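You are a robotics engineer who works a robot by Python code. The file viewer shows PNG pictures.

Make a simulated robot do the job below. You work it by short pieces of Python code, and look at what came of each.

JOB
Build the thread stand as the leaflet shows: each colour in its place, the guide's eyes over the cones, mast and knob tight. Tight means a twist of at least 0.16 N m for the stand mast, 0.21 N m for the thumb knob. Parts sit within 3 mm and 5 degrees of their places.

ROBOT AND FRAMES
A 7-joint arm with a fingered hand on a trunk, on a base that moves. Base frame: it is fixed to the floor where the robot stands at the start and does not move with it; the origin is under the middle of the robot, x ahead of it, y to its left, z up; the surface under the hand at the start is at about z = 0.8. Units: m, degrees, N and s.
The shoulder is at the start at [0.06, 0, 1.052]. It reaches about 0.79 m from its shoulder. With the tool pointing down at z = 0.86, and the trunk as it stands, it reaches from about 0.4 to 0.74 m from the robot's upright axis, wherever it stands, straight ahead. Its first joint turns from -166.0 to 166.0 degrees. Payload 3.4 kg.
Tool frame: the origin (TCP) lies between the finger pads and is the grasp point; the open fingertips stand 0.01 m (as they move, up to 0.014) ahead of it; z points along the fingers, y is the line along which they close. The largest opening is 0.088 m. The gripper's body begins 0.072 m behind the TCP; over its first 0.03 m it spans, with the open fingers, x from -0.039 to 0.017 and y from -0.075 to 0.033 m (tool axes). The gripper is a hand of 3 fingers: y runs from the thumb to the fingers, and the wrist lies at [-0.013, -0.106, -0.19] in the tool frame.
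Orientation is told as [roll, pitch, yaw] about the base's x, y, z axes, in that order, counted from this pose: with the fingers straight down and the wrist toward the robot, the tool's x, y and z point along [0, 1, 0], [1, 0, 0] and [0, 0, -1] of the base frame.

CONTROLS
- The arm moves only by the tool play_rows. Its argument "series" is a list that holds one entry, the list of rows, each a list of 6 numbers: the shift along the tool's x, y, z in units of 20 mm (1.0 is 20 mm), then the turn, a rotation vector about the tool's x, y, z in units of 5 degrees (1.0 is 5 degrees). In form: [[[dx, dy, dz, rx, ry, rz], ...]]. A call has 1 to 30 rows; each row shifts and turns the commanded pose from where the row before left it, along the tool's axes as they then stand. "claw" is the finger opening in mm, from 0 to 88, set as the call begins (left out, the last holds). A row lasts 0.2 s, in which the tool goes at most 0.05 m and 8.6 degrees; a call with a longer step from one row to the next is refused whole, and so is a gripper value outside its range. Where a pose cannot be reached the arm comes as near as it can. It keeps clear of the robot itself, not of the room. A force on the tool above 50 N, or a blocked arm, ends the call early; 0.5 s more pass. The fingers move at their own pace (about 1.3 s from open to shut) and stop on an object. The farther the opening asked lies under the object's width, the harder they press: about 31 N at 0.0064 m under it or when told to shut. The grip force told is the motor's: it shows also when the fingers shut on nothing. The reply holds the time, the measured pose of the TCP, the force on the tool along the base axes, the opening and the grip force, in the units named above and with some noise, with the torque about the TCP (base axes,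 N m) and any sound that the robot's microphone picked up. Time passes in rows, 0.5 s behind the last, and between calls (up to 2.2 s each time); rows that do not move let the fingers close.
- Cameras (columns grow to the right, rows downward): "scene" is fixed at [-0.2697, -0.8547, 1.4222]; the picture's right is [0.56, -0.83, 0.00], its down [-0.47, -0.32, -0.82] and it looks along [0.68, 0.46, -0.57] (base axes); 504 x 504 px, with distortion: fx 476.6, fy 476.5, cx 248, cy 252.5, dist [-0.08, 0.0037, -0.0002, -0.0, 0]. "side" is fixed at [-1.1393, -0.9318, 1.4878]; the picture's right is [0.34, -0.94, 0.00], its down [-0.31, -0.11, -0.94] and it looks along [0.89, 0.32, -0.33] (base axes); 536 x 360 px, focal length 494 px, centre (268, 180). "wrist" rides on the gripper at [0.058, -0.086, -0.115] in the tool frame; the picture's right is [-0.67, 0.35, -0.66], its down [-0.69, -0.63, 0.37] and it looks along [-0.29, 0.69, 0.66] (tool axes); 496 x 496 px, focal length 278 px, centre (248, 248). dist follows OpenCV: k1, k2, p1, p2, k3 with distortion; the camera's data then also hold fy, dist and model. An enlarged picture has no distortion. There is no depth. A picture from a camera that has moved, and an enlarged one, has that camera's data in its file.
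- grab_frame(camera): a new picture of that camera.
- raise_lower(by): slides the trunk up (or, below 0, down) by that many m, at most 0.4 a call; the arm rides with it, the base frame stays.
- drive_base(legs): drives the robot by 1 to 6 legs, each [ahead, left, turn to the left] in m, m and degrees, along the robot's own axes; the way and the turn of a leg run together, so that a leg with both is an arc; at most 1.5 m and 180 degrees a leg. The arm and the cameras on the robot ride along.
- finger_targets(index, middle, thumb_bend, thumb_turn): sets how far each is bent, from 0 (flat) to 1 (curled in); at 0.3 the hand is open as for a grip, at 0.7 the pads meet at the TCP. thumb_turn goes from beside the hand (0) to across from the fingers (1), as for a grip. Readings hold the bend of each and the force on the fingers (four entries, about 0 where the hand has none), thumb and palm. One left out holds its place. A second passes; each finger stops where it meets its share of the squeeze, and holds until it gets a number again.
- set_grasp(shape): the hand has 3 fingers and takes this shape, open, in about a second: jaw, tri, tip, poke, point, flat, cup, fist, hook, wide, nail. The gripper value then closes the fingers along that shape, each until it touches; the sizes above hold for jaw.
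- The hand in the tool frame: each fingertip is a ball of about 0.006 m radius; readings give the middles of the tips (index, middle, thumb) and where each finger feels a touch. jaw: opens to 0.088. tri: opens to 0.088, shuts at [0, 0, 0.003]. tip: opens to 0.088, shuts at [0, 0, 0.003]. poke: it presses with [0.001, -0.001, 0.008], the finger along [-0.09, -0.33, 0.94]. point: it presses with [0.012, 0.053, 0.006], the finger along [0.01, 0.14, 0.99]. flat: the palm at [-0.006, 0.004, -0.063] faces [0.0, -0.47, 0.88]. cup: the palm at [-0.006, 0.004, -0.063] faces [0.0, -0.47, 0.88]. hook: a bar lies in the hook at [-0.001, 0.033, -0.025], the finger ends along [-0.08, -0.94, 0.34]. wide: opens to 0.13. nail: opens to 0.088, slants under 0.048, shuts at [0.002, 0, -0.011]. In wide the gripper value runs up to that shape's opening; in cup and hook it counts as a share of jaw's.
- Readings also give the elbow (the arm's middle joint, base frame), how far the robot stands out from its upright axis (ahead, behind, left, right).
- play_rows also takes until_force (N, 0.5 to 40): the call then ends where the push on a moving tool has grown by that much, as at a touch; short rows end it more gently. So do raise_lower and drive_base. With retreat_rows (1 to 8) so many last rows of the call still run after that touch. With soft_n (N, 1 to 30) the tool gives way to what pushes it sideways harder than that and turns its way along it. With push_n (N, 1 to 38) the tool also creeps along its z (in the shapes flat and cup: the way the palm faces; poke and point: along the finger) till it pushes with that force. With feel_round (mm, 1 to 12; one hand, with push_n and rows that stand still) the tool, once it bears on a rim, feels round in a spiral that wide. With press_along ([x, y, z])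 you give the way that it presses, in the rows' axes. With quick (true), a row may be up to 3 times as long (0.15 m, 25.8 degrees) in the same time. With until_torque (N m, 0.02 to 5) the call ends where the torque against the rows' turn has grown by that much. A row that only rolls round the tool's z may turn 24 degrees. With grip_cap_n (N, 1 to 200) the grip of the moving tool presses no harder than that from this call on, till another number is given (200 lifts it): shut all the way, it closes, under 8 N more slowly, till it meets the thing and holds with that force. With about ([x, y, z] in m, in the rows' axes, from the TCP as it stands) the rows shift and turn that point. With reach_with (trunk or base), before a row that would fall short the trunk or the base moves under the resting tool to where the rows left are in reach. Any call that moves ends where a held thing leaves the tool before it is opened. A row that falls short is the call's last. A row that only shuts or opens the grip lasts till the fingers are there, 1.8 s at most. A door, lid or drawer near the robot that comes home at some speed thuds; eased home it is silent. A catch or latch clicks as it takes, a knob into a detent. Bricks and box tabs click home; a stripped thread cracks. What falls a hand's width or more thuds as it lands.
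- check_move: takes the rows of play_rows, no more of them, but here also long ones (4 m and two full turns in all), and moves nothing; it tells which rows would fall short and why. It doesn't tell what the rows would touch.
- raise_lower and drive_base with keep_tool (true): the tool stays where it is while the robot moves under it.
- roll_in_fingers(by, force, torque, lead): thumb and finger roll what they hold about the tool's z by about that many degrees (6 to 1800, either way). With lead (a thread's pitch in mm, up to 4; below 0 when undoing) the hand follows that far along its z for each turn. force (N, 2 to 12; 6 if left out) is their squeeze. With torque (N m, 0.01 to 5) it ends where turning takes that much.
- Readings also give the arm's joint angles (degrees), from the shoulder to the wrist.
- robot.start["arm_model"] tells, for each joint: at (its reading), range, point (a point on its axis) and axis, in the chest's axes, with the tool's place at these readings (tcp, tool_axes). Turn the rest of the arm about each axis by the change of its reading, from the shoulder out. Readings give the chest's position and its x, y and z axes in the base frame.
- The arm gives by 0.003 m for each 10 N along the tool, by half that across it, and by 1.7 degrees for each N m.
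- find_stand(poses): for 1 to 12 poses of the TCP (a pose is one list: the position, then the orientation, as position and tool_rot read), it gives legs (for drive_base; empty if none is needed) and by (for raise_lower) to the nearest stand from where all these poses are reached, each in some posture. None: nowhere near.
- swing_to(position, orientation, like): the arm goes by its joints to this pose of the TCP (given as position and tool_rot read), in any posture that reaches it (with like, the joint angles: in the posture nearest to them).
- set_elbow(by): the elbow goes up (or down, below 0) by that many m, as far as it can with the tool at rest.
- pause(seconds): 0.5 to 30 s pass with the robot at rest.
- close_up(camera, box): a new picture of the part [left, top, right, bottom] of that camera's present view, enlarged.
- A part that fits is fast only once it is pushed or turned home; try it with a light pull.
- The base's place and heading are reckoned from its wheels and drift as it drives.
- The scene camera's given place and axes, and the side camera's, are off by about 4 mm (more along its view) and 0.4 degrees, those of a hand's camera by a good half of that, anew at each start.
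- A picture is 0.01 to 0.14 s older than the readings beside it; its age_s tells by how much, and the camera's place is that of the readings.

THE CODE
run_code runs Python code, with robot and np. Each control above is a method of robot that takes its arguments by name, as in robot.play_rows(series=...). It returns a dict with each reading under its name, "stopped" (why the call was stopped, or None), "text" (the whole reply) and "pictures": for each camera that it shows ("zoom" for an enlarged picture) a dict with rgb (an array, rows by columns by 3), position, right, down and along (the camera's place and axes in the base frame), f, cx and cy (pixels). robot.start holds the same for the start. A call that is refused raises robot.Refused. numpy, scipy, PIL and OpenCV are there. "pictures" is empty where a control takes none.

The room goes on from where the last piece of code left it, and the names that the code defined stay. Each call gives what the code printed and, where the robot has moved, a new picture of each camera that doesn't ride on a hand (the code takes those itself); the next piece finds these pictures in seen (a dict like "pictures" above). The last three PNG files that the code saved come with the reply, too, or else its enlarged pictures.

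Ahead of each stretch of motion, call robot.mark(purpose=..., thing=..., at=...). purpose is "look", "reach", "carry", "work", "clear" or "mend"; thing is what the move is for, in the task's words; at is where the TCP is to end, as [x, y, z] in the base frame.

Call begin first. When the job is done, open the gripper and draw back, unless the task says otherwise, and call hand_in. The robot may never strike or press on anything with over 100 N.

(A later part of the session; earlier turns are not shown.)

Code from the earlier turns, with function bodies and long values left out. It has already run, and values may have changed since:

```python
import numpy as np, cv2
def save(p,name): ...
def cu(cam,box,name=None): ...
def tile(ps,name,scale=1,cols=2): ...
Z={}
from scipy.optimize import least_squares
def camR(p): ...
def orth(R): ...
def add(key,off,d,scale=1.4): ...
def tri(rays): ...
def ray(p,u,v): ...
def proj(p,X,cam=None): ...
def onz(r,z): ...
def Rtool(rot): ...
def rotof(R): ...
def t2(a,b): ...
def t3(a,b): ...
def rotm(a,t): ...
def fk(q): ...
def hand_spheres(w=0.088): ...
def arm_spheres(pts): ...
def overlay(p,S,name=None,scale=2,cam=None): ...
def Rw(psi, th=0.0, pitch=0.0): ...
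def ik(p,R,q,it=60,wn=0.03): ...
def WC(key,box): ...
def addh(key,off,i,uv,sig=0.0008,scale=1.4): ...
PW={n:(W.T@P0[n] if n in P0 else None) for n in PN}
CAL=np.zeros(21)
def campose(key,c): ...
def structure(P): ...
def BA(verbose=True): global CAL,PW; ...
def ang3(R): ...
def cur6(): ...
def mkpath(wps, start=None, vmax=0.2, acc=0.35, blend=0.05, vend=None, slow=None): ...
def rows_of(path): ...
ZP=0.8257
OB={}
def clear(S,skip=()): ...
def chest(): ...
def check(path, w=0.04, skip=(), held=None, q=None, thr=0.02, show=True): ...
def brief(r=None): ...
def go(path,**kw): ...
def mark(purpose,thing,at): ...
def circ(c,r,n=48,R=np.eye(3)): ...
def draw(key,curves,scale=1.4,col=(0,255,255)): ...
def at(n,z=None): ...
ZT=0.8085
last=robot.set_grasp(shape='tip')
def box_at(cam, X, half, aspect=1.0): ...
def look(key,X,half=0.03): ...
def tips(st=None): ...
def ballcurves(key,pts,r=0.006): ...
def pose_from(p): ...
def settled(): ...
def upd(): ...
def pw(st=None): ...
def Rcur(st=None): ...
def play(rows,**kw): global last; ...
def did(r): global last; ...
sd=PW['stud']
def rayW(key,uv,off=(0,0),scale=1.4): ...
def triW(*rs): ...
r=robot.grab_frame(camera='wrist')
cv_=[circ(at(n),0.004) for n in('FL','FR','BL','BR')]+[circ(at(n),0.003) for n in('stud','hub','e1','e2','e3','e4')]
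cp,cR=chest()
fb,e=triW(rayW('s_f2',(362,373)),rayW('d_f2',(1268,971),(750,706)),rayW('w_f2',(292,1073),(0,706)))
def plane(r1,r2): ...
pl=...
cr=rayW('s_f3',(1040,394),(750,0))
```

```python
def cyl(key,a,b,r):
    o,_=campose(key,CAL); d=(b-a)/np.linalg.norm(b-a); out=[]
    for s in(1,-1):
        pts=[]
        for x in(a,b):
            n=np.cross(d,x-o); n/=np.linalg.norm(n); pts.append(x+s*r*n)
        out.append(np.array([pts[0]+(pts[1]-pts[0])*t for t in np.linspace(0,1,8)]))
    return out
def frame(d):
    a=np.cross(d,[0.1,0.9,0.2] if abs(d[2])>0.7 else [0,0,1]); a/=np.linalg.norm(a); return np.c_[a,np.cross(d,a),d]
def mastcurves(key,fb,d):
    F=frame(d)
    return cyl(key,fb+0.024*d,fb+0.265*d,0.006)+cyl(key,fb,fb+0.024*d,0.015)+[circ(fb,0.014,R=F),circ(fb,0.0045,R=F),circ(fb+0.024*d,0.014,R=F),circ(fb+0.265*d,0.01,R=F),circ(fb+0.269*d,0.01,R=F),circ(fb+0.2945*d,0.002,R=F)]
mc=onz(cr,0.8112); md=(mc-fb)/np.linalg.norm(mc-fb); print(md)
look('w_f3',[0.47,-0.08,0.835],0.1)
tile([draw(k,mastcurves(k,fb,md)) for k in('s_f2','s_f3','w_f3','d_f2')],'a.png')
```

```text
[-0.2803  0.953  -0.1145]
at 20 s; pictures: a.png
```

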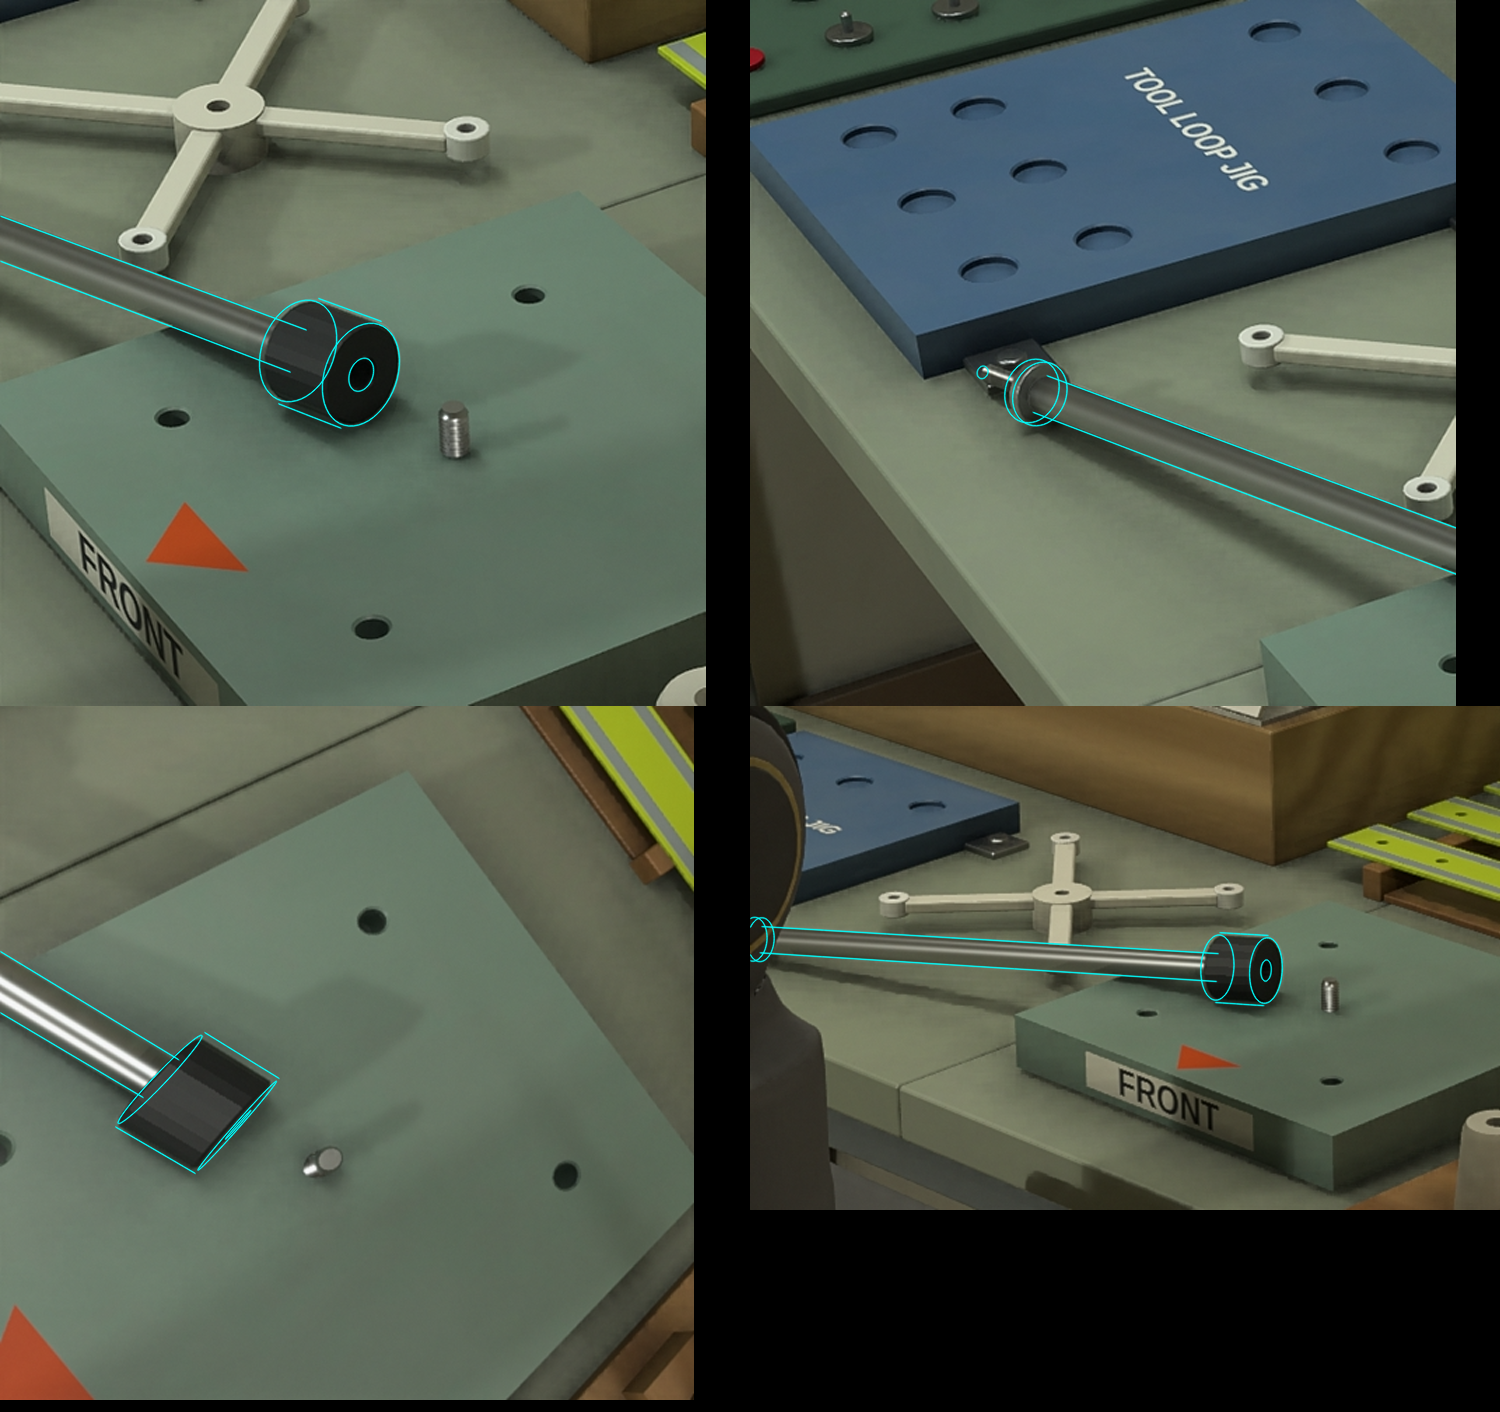

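```python
OB.pop('mast')
for n in('e1','e2','e3','e4'):
    for t in(0.35,0.55,0.78,1.0):
        x=PW['hub']+(PW[n]-PW['hub'])*t; OB['g'+n+str(t)]=(x[0],x[1],0.8015,0.8164,0.0065,0.0065)
OB['ghub']=(*PW['hub'][:2],0.8015,0.8164,0.013,0.013)
OB['peg']=(*PW['mfoot'][:2],ZT,0.828,0.004,0.004)
psi=np.degrees(np.arctan2(-md[0],md[1])); el=np.degrees(np.arcsin(md[2])); THF=70; th=THF-90+el
Rg=Rw(psi,th); print(psi,th,Rg.T@md)
SG=0.175; gp=fb+SG*md-Rg@np.array([-0.001,0,0.002]); print(gp)
pre=gp-Rg[:,2]*0.012
path=mkpath([[*(gp-Rg[:,2]*0.09),psi,th],[*pre,psi,th]],blend=0.06,slow=(0.025,0.06))
check(path,0.04); print(robot.check_move(series=[rows_of(path)])['text'])
mark('mend','stand mast',gp)
did(robot.set_grasp(shape='jaw'))
go(path,claw=36)
for k in('s_g1','w_g1'): look(k,gp,0.04)
look('d_g1',gp,0.04); Z['w_g1b']=cu('wrist',[0,0,496,496]); Z['w_g1b']['st']=dict(last)
tile([draw(k,mastcurves(k,fb,md)+ballcurves(k,tips())) for k in('s_g1','w_g1','d_g1','w_g1b')],'a.png')
```

```text
16.39052838694856 -26.57618468197623 [ 0.9397 -0.     -0.342 ]
[0.4209 0.061  0.8229]
rows 15 ikerr 0.0 qend [-67  46 -17  92 -51  39  72] margin 44.0 {}
every row is in reach
fingertips at the last pose, as now bent (base frame): [[0.414, -0.101, 0.83], [0.412, -0.086, 0.88], [0.41, -0.105, 0.834]]
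t 20.9 stop None pose [ 0.487  -0.1376  1.1214] [14.7  0.1  0. ] F [ 0.1 -0.4 -0.2] T [-0.02  0.04  0.01] w 0.0816 gf 0.0 q [-14.1, 3.0, -1.7, 93.2, 2.3, 46.8, -3.3] chestz 1.0517
    finger forces: [0.1, 0.0, 0.0, 0.1, 0.1, 0.0]
    fingertips: [[0.0052, 0.0471, 0.0037], [-0.0103, 0.0465, 0.0045], [0.0001, -0.0446, 0.0033]]
t 24.4 stop None pose [0.4197 0.0671 0.8337] [ 16.2 -26.7  -0.3] F [ 0.6 -0.7  0.5] T [ 0.01  0.01 -0.03] w 0.0355 gf 0.0 q [-53.6, 44.9, 0.9, 92.0, -66.2, 46.2, 78.4] chestz 1.0517
    finger forces: [0.0, 0.0, 0.0, 0.0, 0.0, 0.0]
    fingertips: [[0.0052, 0.0222, 0.0032], [-0.0091, 0.0234, 0.0034], [0.0003, -0.0241, 0.0024]]
    joints allow a turn about the tool's z of: [70.0, -120.0]
at 24 s; pictures: scene, side, a.png
```

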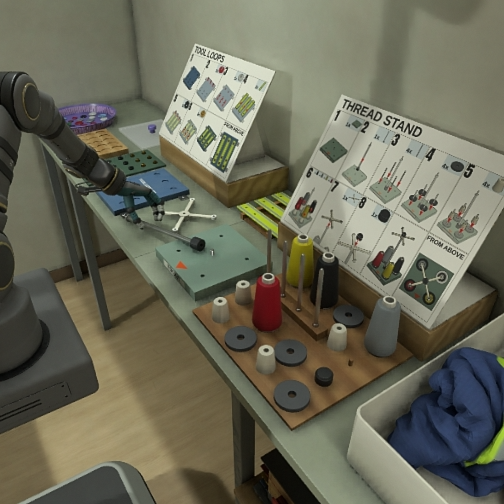

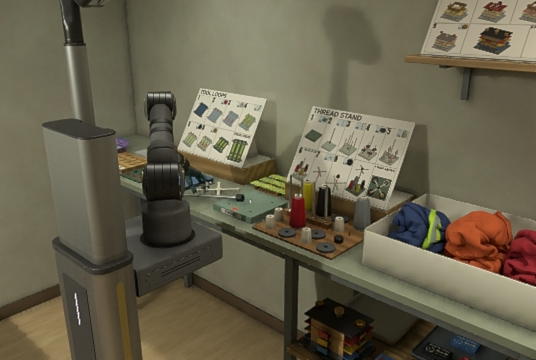

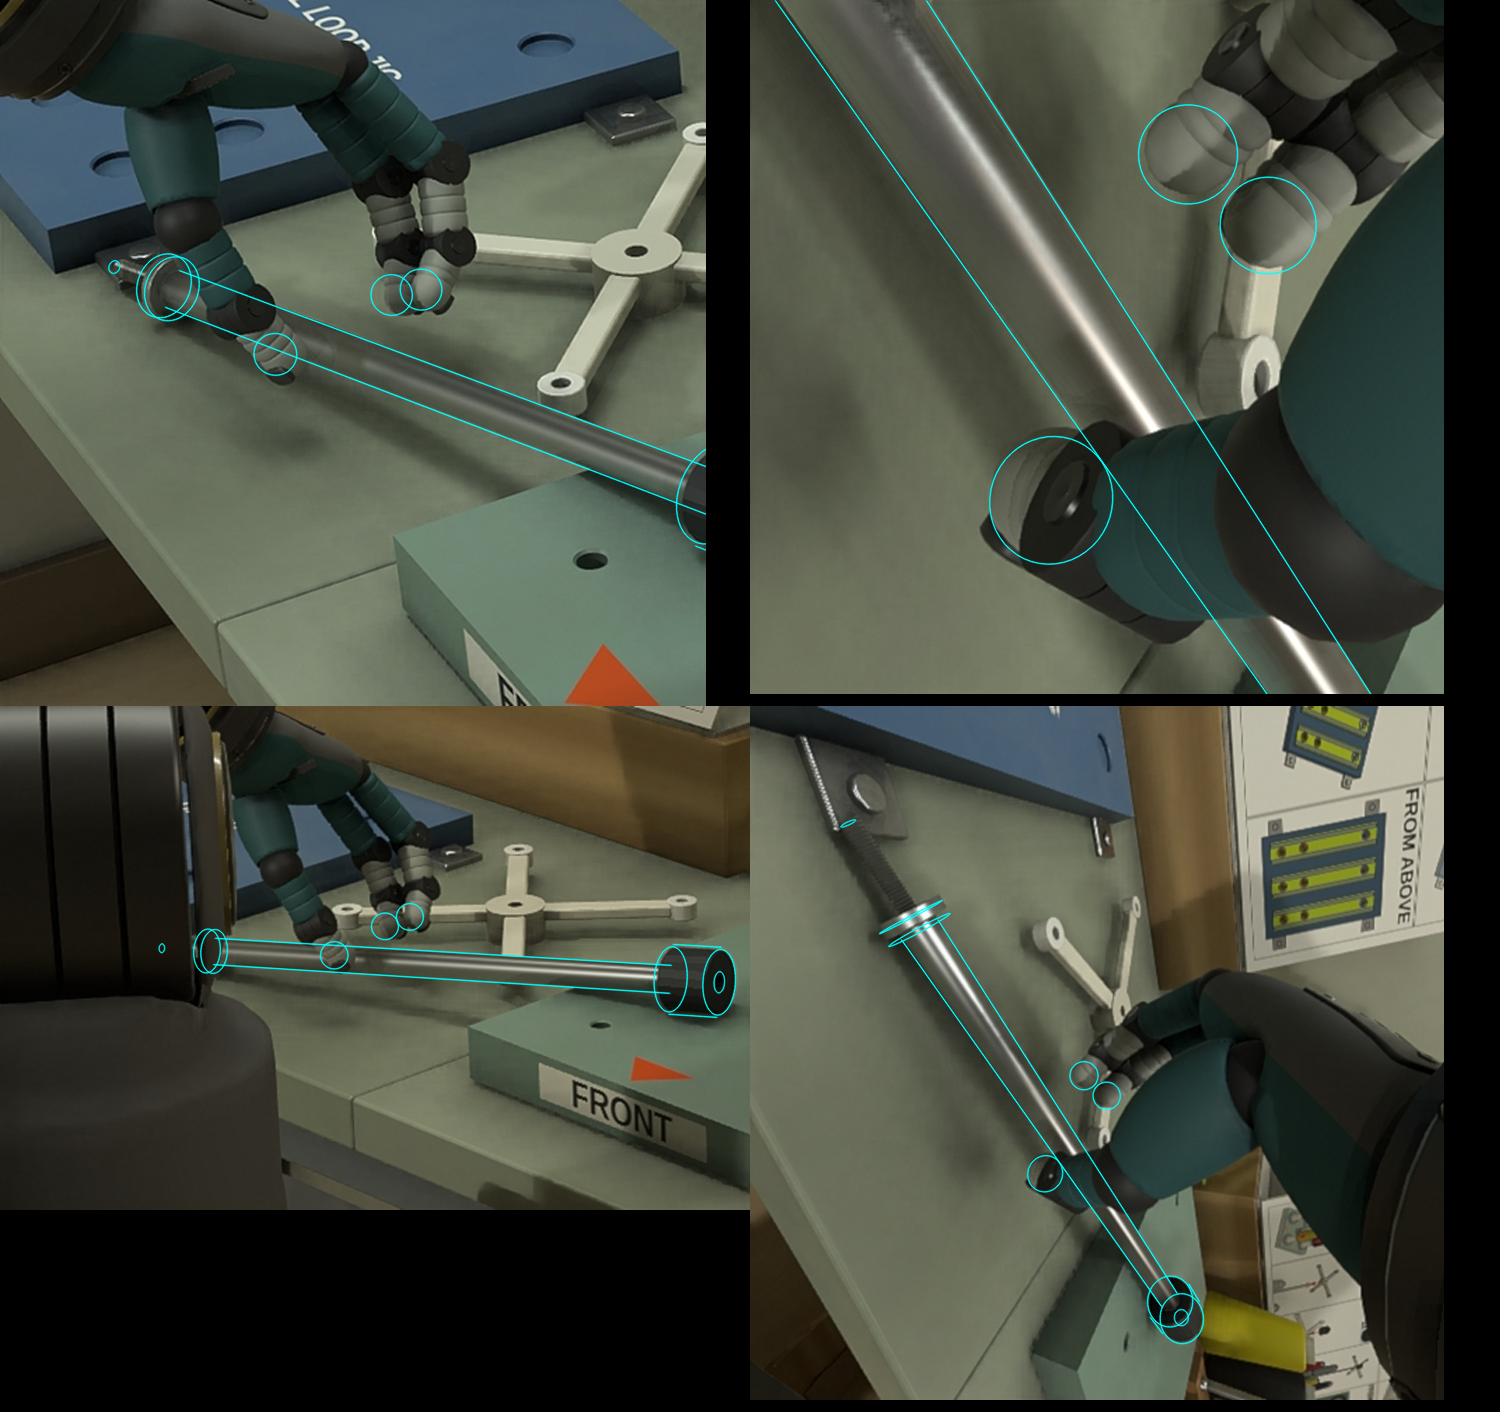

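```python
go(mkpath([[*gp,psi,th]],vmax=0.05))
play([[0]*6],claw=0,grip_cap_n=20)
for k in('s_g2','w_g2'): look(k,gp,0.04)
look('d_g2',gp,0.04); Z['w_g2b']=cu('wrist',[0,0,496,496]); Z['w_g2b']['st']=dict(last)
tile([draw(k,mastcurves(k,fb,md)+ballcurves(k,tips())) for k in('s_g2','w_g2','d_g2','w_g2b')],'a.png')
```

```text
t 25.6 stop None pose [0.4211 0.0607 0.8212] [ 16.4 -26.4   0.2] F [ 0.4 -0.5  1. ] T [-0.01  0.01 -0.03] w 0.0355 gf 0.0 q [-53.4, 45.8, 0.2, 92.9, -67.2, 44.5, 80.0] chestz 1.0517
    finger forces: [0.0, 0.0, 0.1, 0.0, 0.0, 0.0]
    fingertips: [[0.0052, 0.0222, 0.0032], [-0.0091, 0.0234, 0.0034], [0.0003, -0.0241, 0.0024]]
    joints allow a turn about the tool's z of: [80.0, -120.0]
t 27.8 stop None pose [0.4212 0.0606 0.821 ] [ 16.4 -26.5   0.2] F [ 0.4 -0.   0.7] T [-0.01 -0.01 -0.03] w 0.006 gf 13.7 q [-53.4, 45.8, 0.2, 92.9, -67.2, 44.5, 80.0] chestz 1.0517
    mean force: [0.28, 0.11, 0.26]
    finger forces: [7.6, 5.2, 0.1, 0.1, 13.0, 0.0]
    fingertips: [[0.0064, 0.0055, 0.0034], [-0.0094, 0.0063, 0.0023], [0.0009, -0.011, 0.0021]]
    touch: [[0.0066, 0.0036, 0.0], [-0.009, 0.0042, 0.0033], [-0.0001, -0.0078, 0.0003]]
    joints allow a turn about the tool's z of: [80.0, -120.0]
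at 28 s; pictures: scene, side, a.png
```

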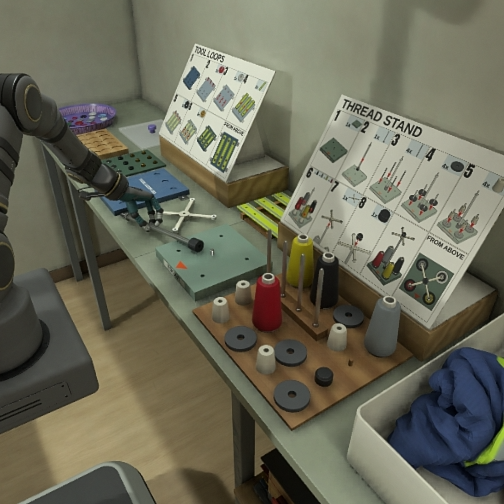

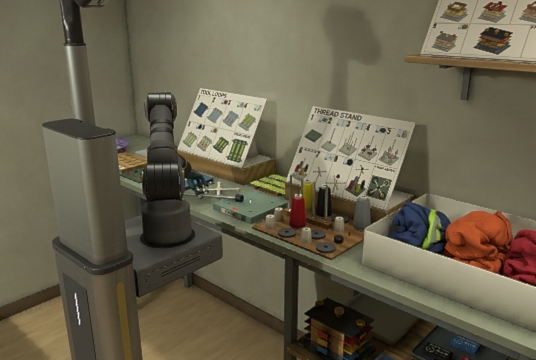

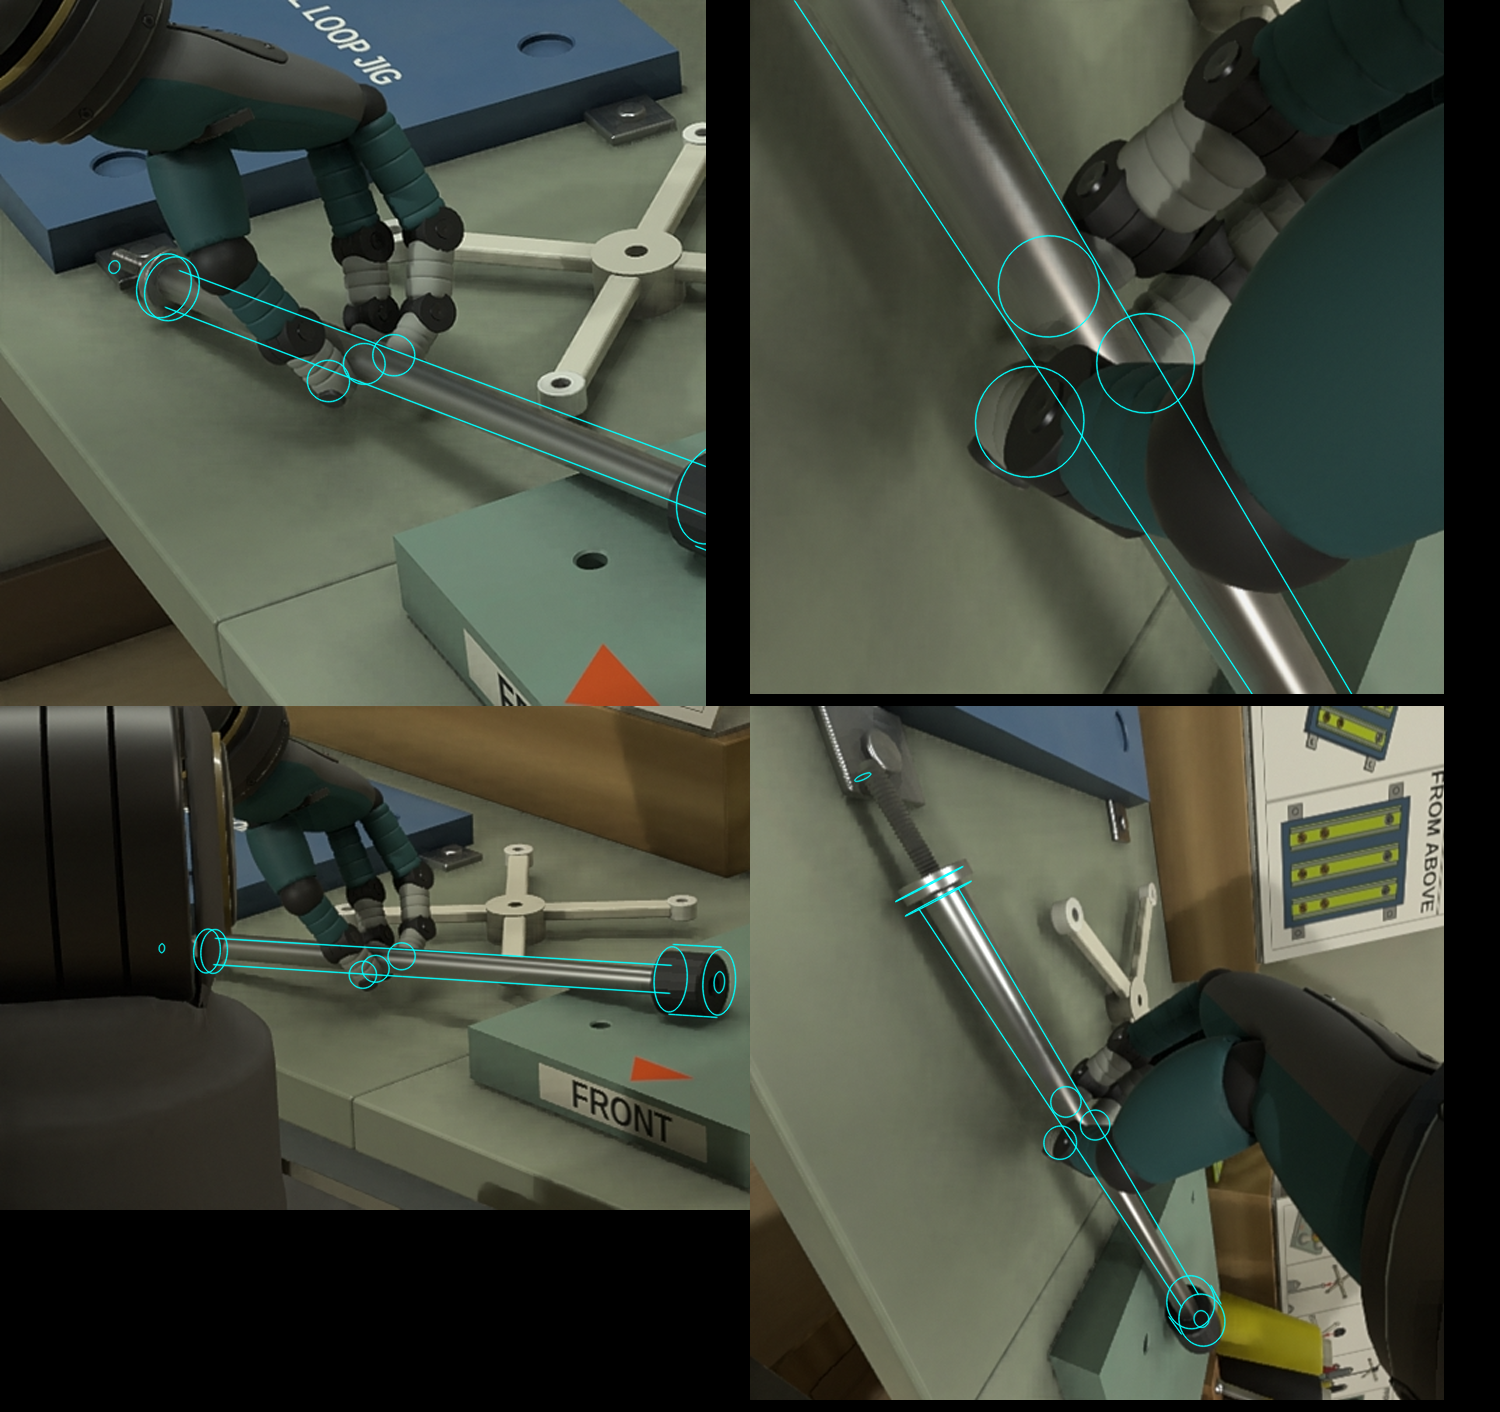

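```python
c0=cur6(); R1=Rcur(); nup=np.cross(md,np.cross([0,0,1],md)); nup/=np.linalg.norm(nup)
piv=fb-0.0145*nup+np.array([-0.001,0,0]); pt=R1.T@(piv-c0[:3])
wps=[[*(piv-Rw(c0[3],t)@pt),c0[3],t] for t in np.linspace(c0[4],25,9)[1:]]
path=mkpath(wps,vmax=0.14,acc=0.15,blend=0.05)
check(path,0.012,thr=0.03); print(robot.check_move(series=[rows_of(path)])['text'])
mark('mend','stand mast',wps[-1])
go(path)
fb_t=R1.T@(fb-c0[:3]); md_t=R1.T@md
def mastnow(): return pw()+Rcur()@fb_t,Rcur()@md_t
f_,d_=mastnow()
look('s_h1',pw(),0.04); look('w_h1',pw(),0.04); look('s_h1b',f_+0.04*d_,0.06); Z['w_h1b']=cu('wrist',[0,0,496,496]); Z['w_h1b']['st']=dict(last)
tile([draw(k,mastcurves(k,f_,d_)+ballcurves(k,tips())) for k in('s_h1','w_h1','s_h1b','w_h1b')],'a.png')
```

```text
rows 16 ikerr 0.0 qend [ 22  19  50 116  14  11   0] margin 31.0 {'table': (9, 0)}
every row is in reach
fingertips at the last pose, as now bent (base frame): [[0.411, -0.163, 0.963], [0.411, -0.177, 0.956], [0.394, -0.166, 0.962]]
t 31.6 stop None pose [0.4383 0.0011 0.9639] [16.6 25.1  0. ] F [ 0.2 -0.4  0.3] T [-0.01 -0.03  0.01] w 0.0052 gf 14.0 q [29.9, 22.7, 59.3, 116.0, -9.4, 11.2, 20.5] chestz 1.0517
    finger forces: [6.3, 5.3, 0.1, 0.1, 11.5, 0.0]
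    fingertips: [[0.0058, 0.0046, 0.0029], [-0.0094, 0.0063, 0.0023], [0.0019, -0.0091, 0.0021]]
    touch: [[0.0059, 0.004, -0.0023], [-0.0091, 0.0036, 0.0027], [0.0011, -0.007, -0.0011]]
    joints allow a turn about the tool's z of: [150.0, -160.0]
at 32 s; pictures: scene, side, a.png
```

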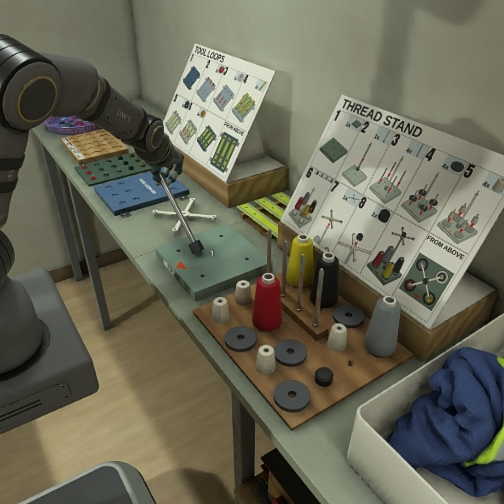

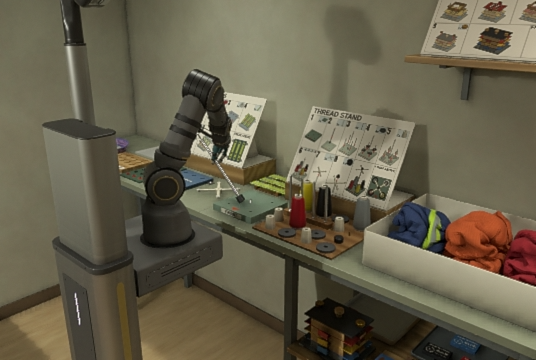

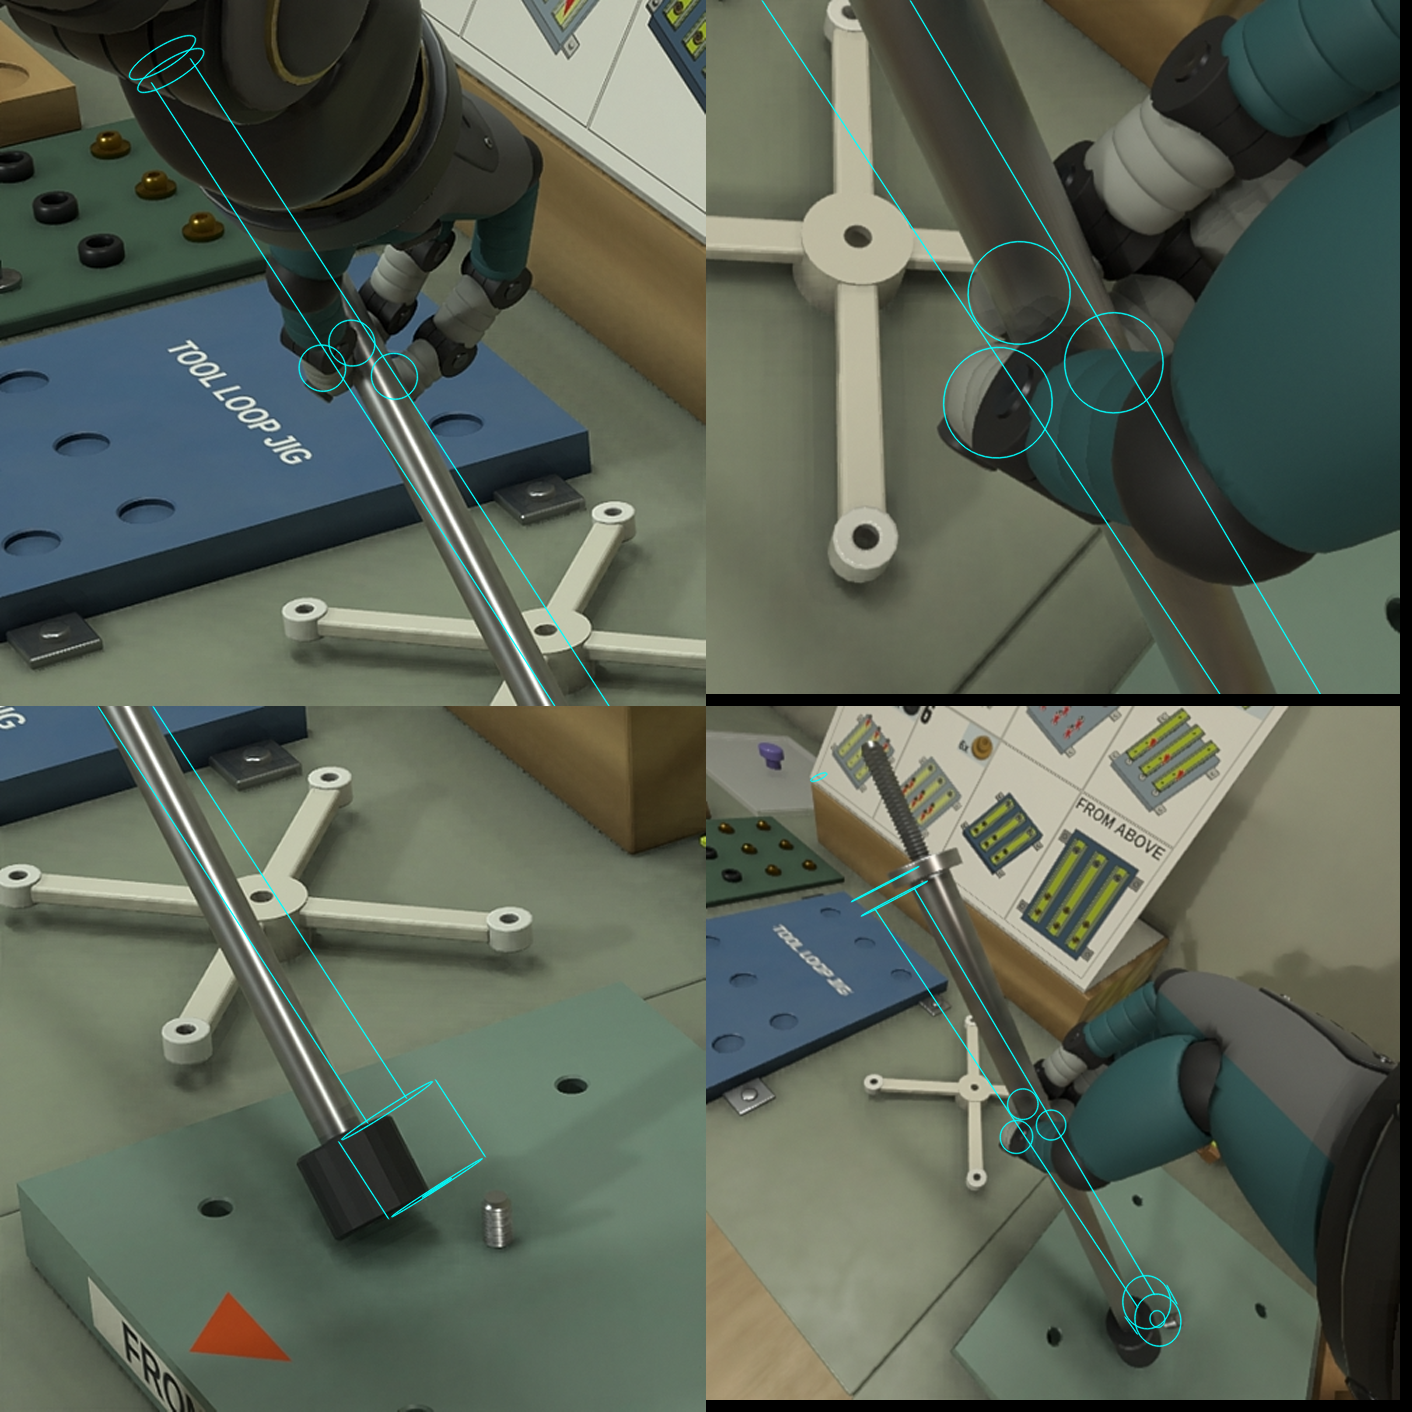

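```python
def fitaxis(pts,lines,f0,d0):
    # pts: (ray,s) the axis point at height s lies on the ray; lines: rays that cross the axis
    F=frame(d0)
    def un(x): d=d0+F[:,0]*x[3]+F[:,1]*x[4]; return x[:3],d/np.linalg.norm(d)
    def res(x):
        f,d=un(x); r=[]
        for (o,v),s in pts:
            v=v/np.linalg.norm(v); G=frame(v); r+=list(G[:,:2].T@(f+s*d-o))
        for o,v in lines:
            n=np.cross(v,d); r.append((f-o)@n/np.linalg.norm(n))
        return np.array(r)*1000
    s=least_squares(res,np.r_[f0,0,0],x_scale=1e-3); print('res mm',np.round(s.fun,1)); return un(s.x)
f_,d_=fitaxis([(rayW('w_h1b',(925,869),(706,706)),0.267),(rayW('w_h1b',(869,744),(706,706)),0.2945),(rayW('s_h1b',(384.5,1213.5),(0,706)),0)],[rayW('s_h1b',(127,706),(0,706)),rayW('w_h1',(902,0),(706,0)),rayW('w_h1',(1218,693),(706,0))],f_,d_)
R=Rcur(); fb_t=R.T@(f_-pw()); md_t=R.T@d_; print(f_,d_,fb_t,md_t,np.degrees(np.arctan2(md_t[0],-md_t[2])),np.degrees(np.arcsin(md_t[1])))
def upright(psi,d_t):
    s=least_squares(lambda x:(Rw(psi,x[0],x[1])@d_t)[:2],[60,0]); return [psi,*s.x]
o6=upright(40,md_t); print(o6)
tile([draw(k,mastcurves(k,f_,d_)) for k in('s_h1','w_h1','s_h1b','w_h1b')],'a.png')
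```

```text
res mm [-0.1 -0.   0.3  0.5  0.1 -0.6 -0.9  0.7 -0.1]
[ 0.4655 -0.1039  0.8266] [-0.137   0.6135  0.7777] [-0.1564 -0.0038  0.0784] [ 0.8977  0.0434 -0.4385] 63.96834261049614 2.4848829912926282
[40, np.float64(63.858251636324354), np.float64(-5.647226626161207)]
at 32 s; pictures: a.png
```

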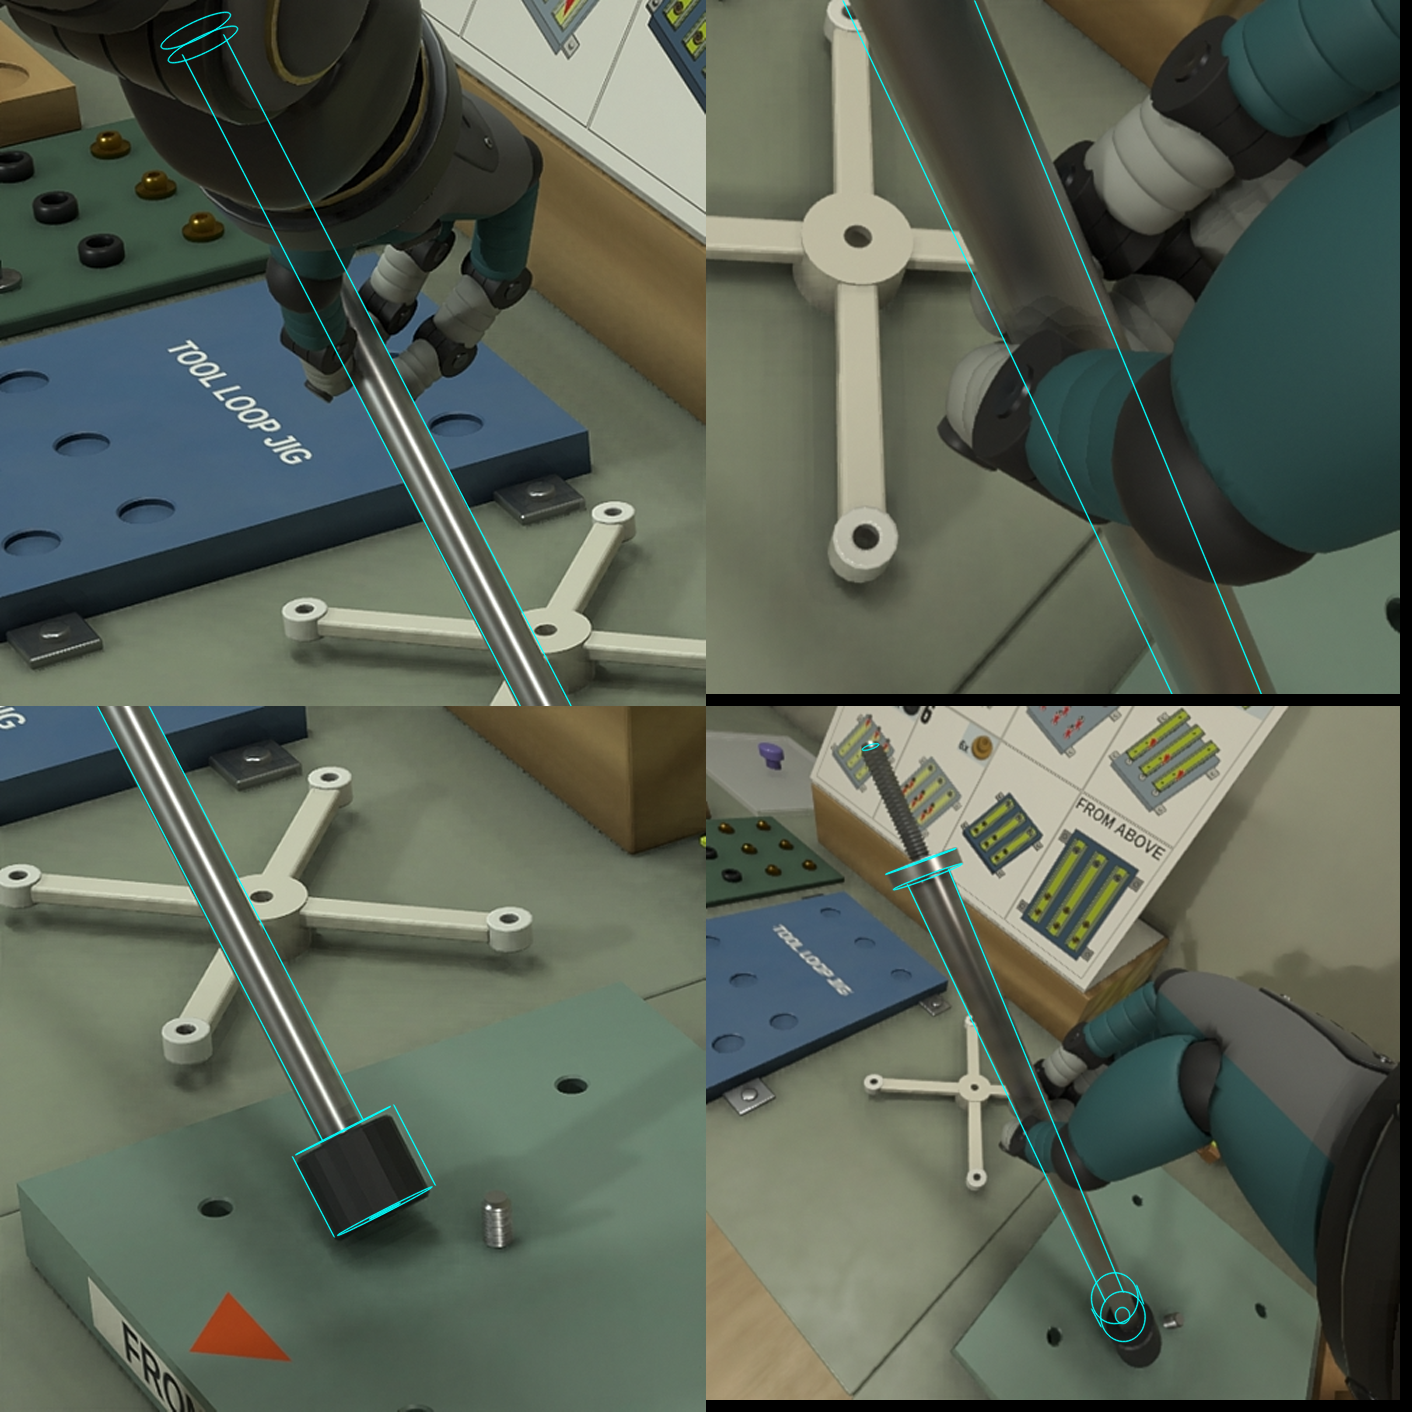

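```python
f_,d_=fitaxis([(rayW('w_h1b',(925,869),(706,706)),0.267),(rayW('w_h1b',(869,744),(706,706)),0.2945),(rayW('s_h1b',(384.5,1213.5),(0,706)),0),(rayW('w_h1b',(1138,1344),(706,706)),0)],[rayW('s_h1b',(127,706),(0,706)),rayW('w_h1',(902,0),(706,0)),rayW('w_h1',(1218,693),(706,0))],f_,d_)
R=Rcur(); fb_t=R.T@(f_-pw()); md_t=R.T@d_; print(f_,d_,fb_t,md_t,np.degrees(np.arctan2(md_t[0],-md_t[2])),np.degrees(np.arcsin(md_t[1])))
o6=np.array(upright(35,md_t)); print(o6); c0=cur6()
def hold(f,o): return [*(np.array(f)-Rw(*o)@fb_t),*o]
def mix(t): return c0[3:]+(o6-c0[3:])*t
fe=np.r_[sd[:2],0.853]
wps=[hold(f_+[0,0.002,0.016],mix(0.2)),hold(f_+[0.003,0,0.032],mix(0.5)),hold([sd[0]-0.005,sd[1]+0.006,0.862],mix(0.85)),hold(fe,o6)]
path=mkpath(wps,vmax=0.15,acc=0.2,blend=0.04)
held=[[*(f_+s*d_-pw()),0.015 if s<0.03 else 0.007] for s in(0.012,0.05,0.1,0.15,0.2,0.25,0.29)]
check(path,0.012,thr=0.04,held=held); print(robot.check_move(series=[rows_of(path)])['text']); print(wps[-1])
```

```text
res mm [-0.2  0.   0.2  1.  -1.6  0.1  1.4 -0.4 -1.8  1.1  1.4]
[ 0.4576 -0.1161  0.8356] [-0.1082  0.6588  0.7445] [-0.1611 -0.0149  0.0662] [ 0.9155  0.0839 -0.3935] 66.74152527426259 4.810345271213081
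[ 35.      66.2764 -12.0305]
rows 14 ikerr 0.0 qend [ 62  61  73  98  25  45 -30] margin 29.0 {'H:plate': (4, 0), 'H:stud': (10, 13), 'H:table': (28, 0)}
every row is in reach
fingertips at the last pose, as now bent (base frame): [[0.4, -0.302, 1.032], [0.404, -0.307, 1.018], [0.387, -0.304, 1.027]]
[np.float64(0.48324830479365055), np.float64(-0.12914678017097309), np.float64(1.0278367241960071), np.float64(35.0), np.float64(66.2763768356727), np.float64(-12.030523906456411)]
at 32 s; pictures: scene, side
```

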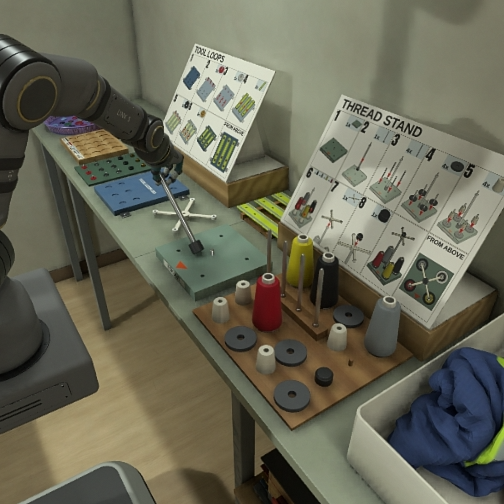

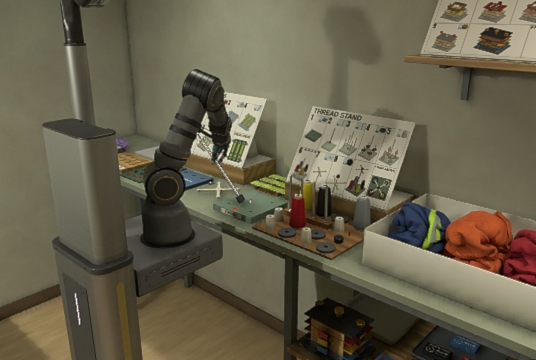

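```python
mark('mend','stand mast',wps[-1])
go(path)
f_,d_=mastnow()
look('s_i1',at('stud',0.855),0.03); look('d_i1',at('stud',0.855),0.03); look('w_i1',at('stud',0.855),0.05); Z['w_i1b']=cu('wrist',[0,0,496,496]); Z['w_i1b']['st']=dict(last)
sc=[circ(at('stud'),0.003),circ(at('stud',ZP),0.004)]
tile([draw(k,mastcurves(k,f_,d_)+sc) for k in('s_i1','w_i1','d_i1','w_i1b')],'a.png')
```

```text
t 33.3 stop stopped in row 7: the held thing left the tool; the commanded pose is now the measured one pose [ 0.4356 -0.0235  1.0007] [21.1 35.9 -2.8] F [ 0.4  0.5 -0.2] T [-0.    0.01  0.01] w 0.0001 gf 20.5 q [56.2, 36.5, 82.3, 117.8, -6.4, 15.0, 7.9] chestz 1.0521
    finger forces: [0.4, 0.1, 0.0, 0.1, 0.3, 0.0]
    fingertips: [[0.0035, 0.002, 0.0034], [-0.0087, 0.0015, 0.0004], [-0.0009, 0.0003, -0.0007]]
    touch: [[0.0073, 0.0091, -0.0306], -, -]
    joints allow a turn about the tool's z of: [160.0, -150.0]
    stopped in row 7: the held thing left the tool; the commanded pose is now the measured one
at 33 s; pictures: scene, side, a.png
```

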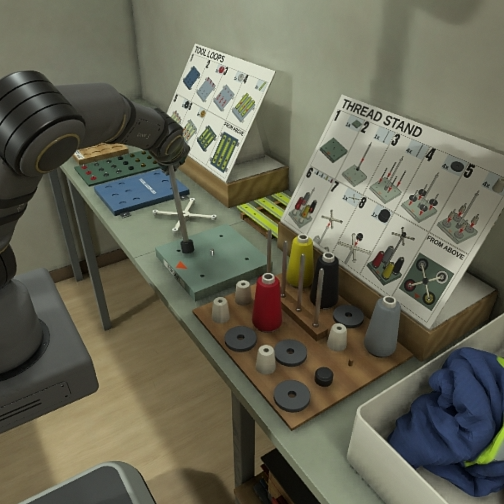

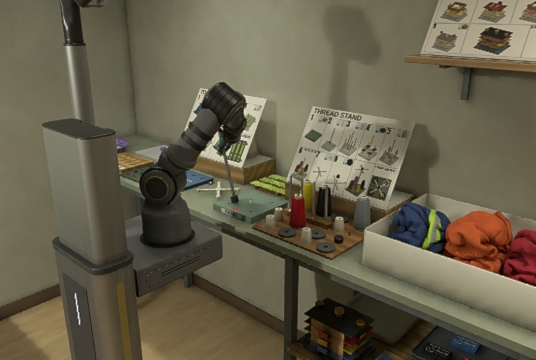

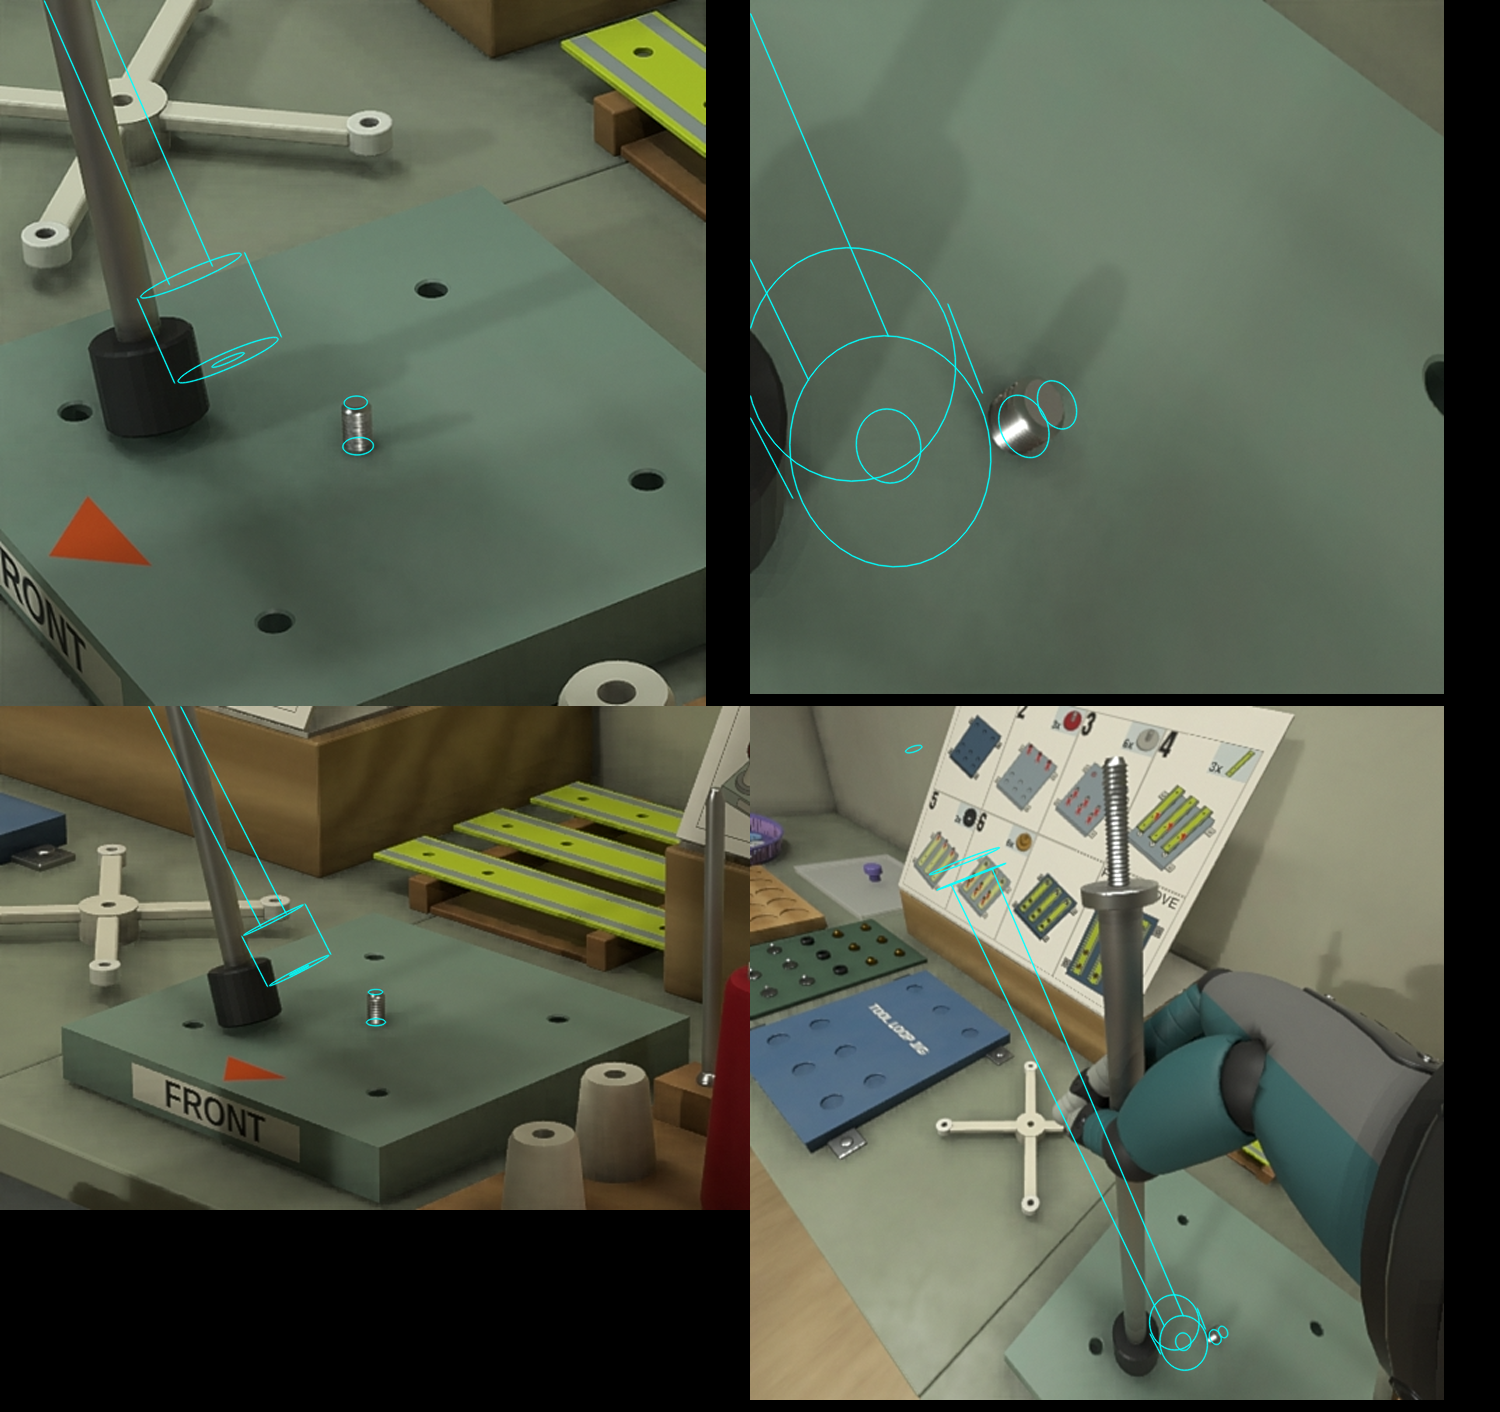

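```python
r=robot.grab_frame(camera='wrist'); print(r['text']); 
last['pose']=settled(); print(last['pose'])
look('s_i2',[0.45,-0.085,0.87],0.06); look('d_i2',[0.45,-0.06,0.93],0.13); look('w_i2',[0.445,-0.085,0.84],0.06); Z['w_i2b']=cu('wrist',[0,0,496,496]); Z['w_i2b']['st']=dict(last)
sc+= [circ(at(n),0.004) for n in('FL','FR','BL','BR')]
tile([draw(k,sc) for k in('s_i2','w_i2','d_i2','w_i2b')],'a.png')
```

```text
taken
[ 0.4356 -0.0235  1.0007 21.1272 35.931  -2.8151]
at 33 s; pictures: a.png
```

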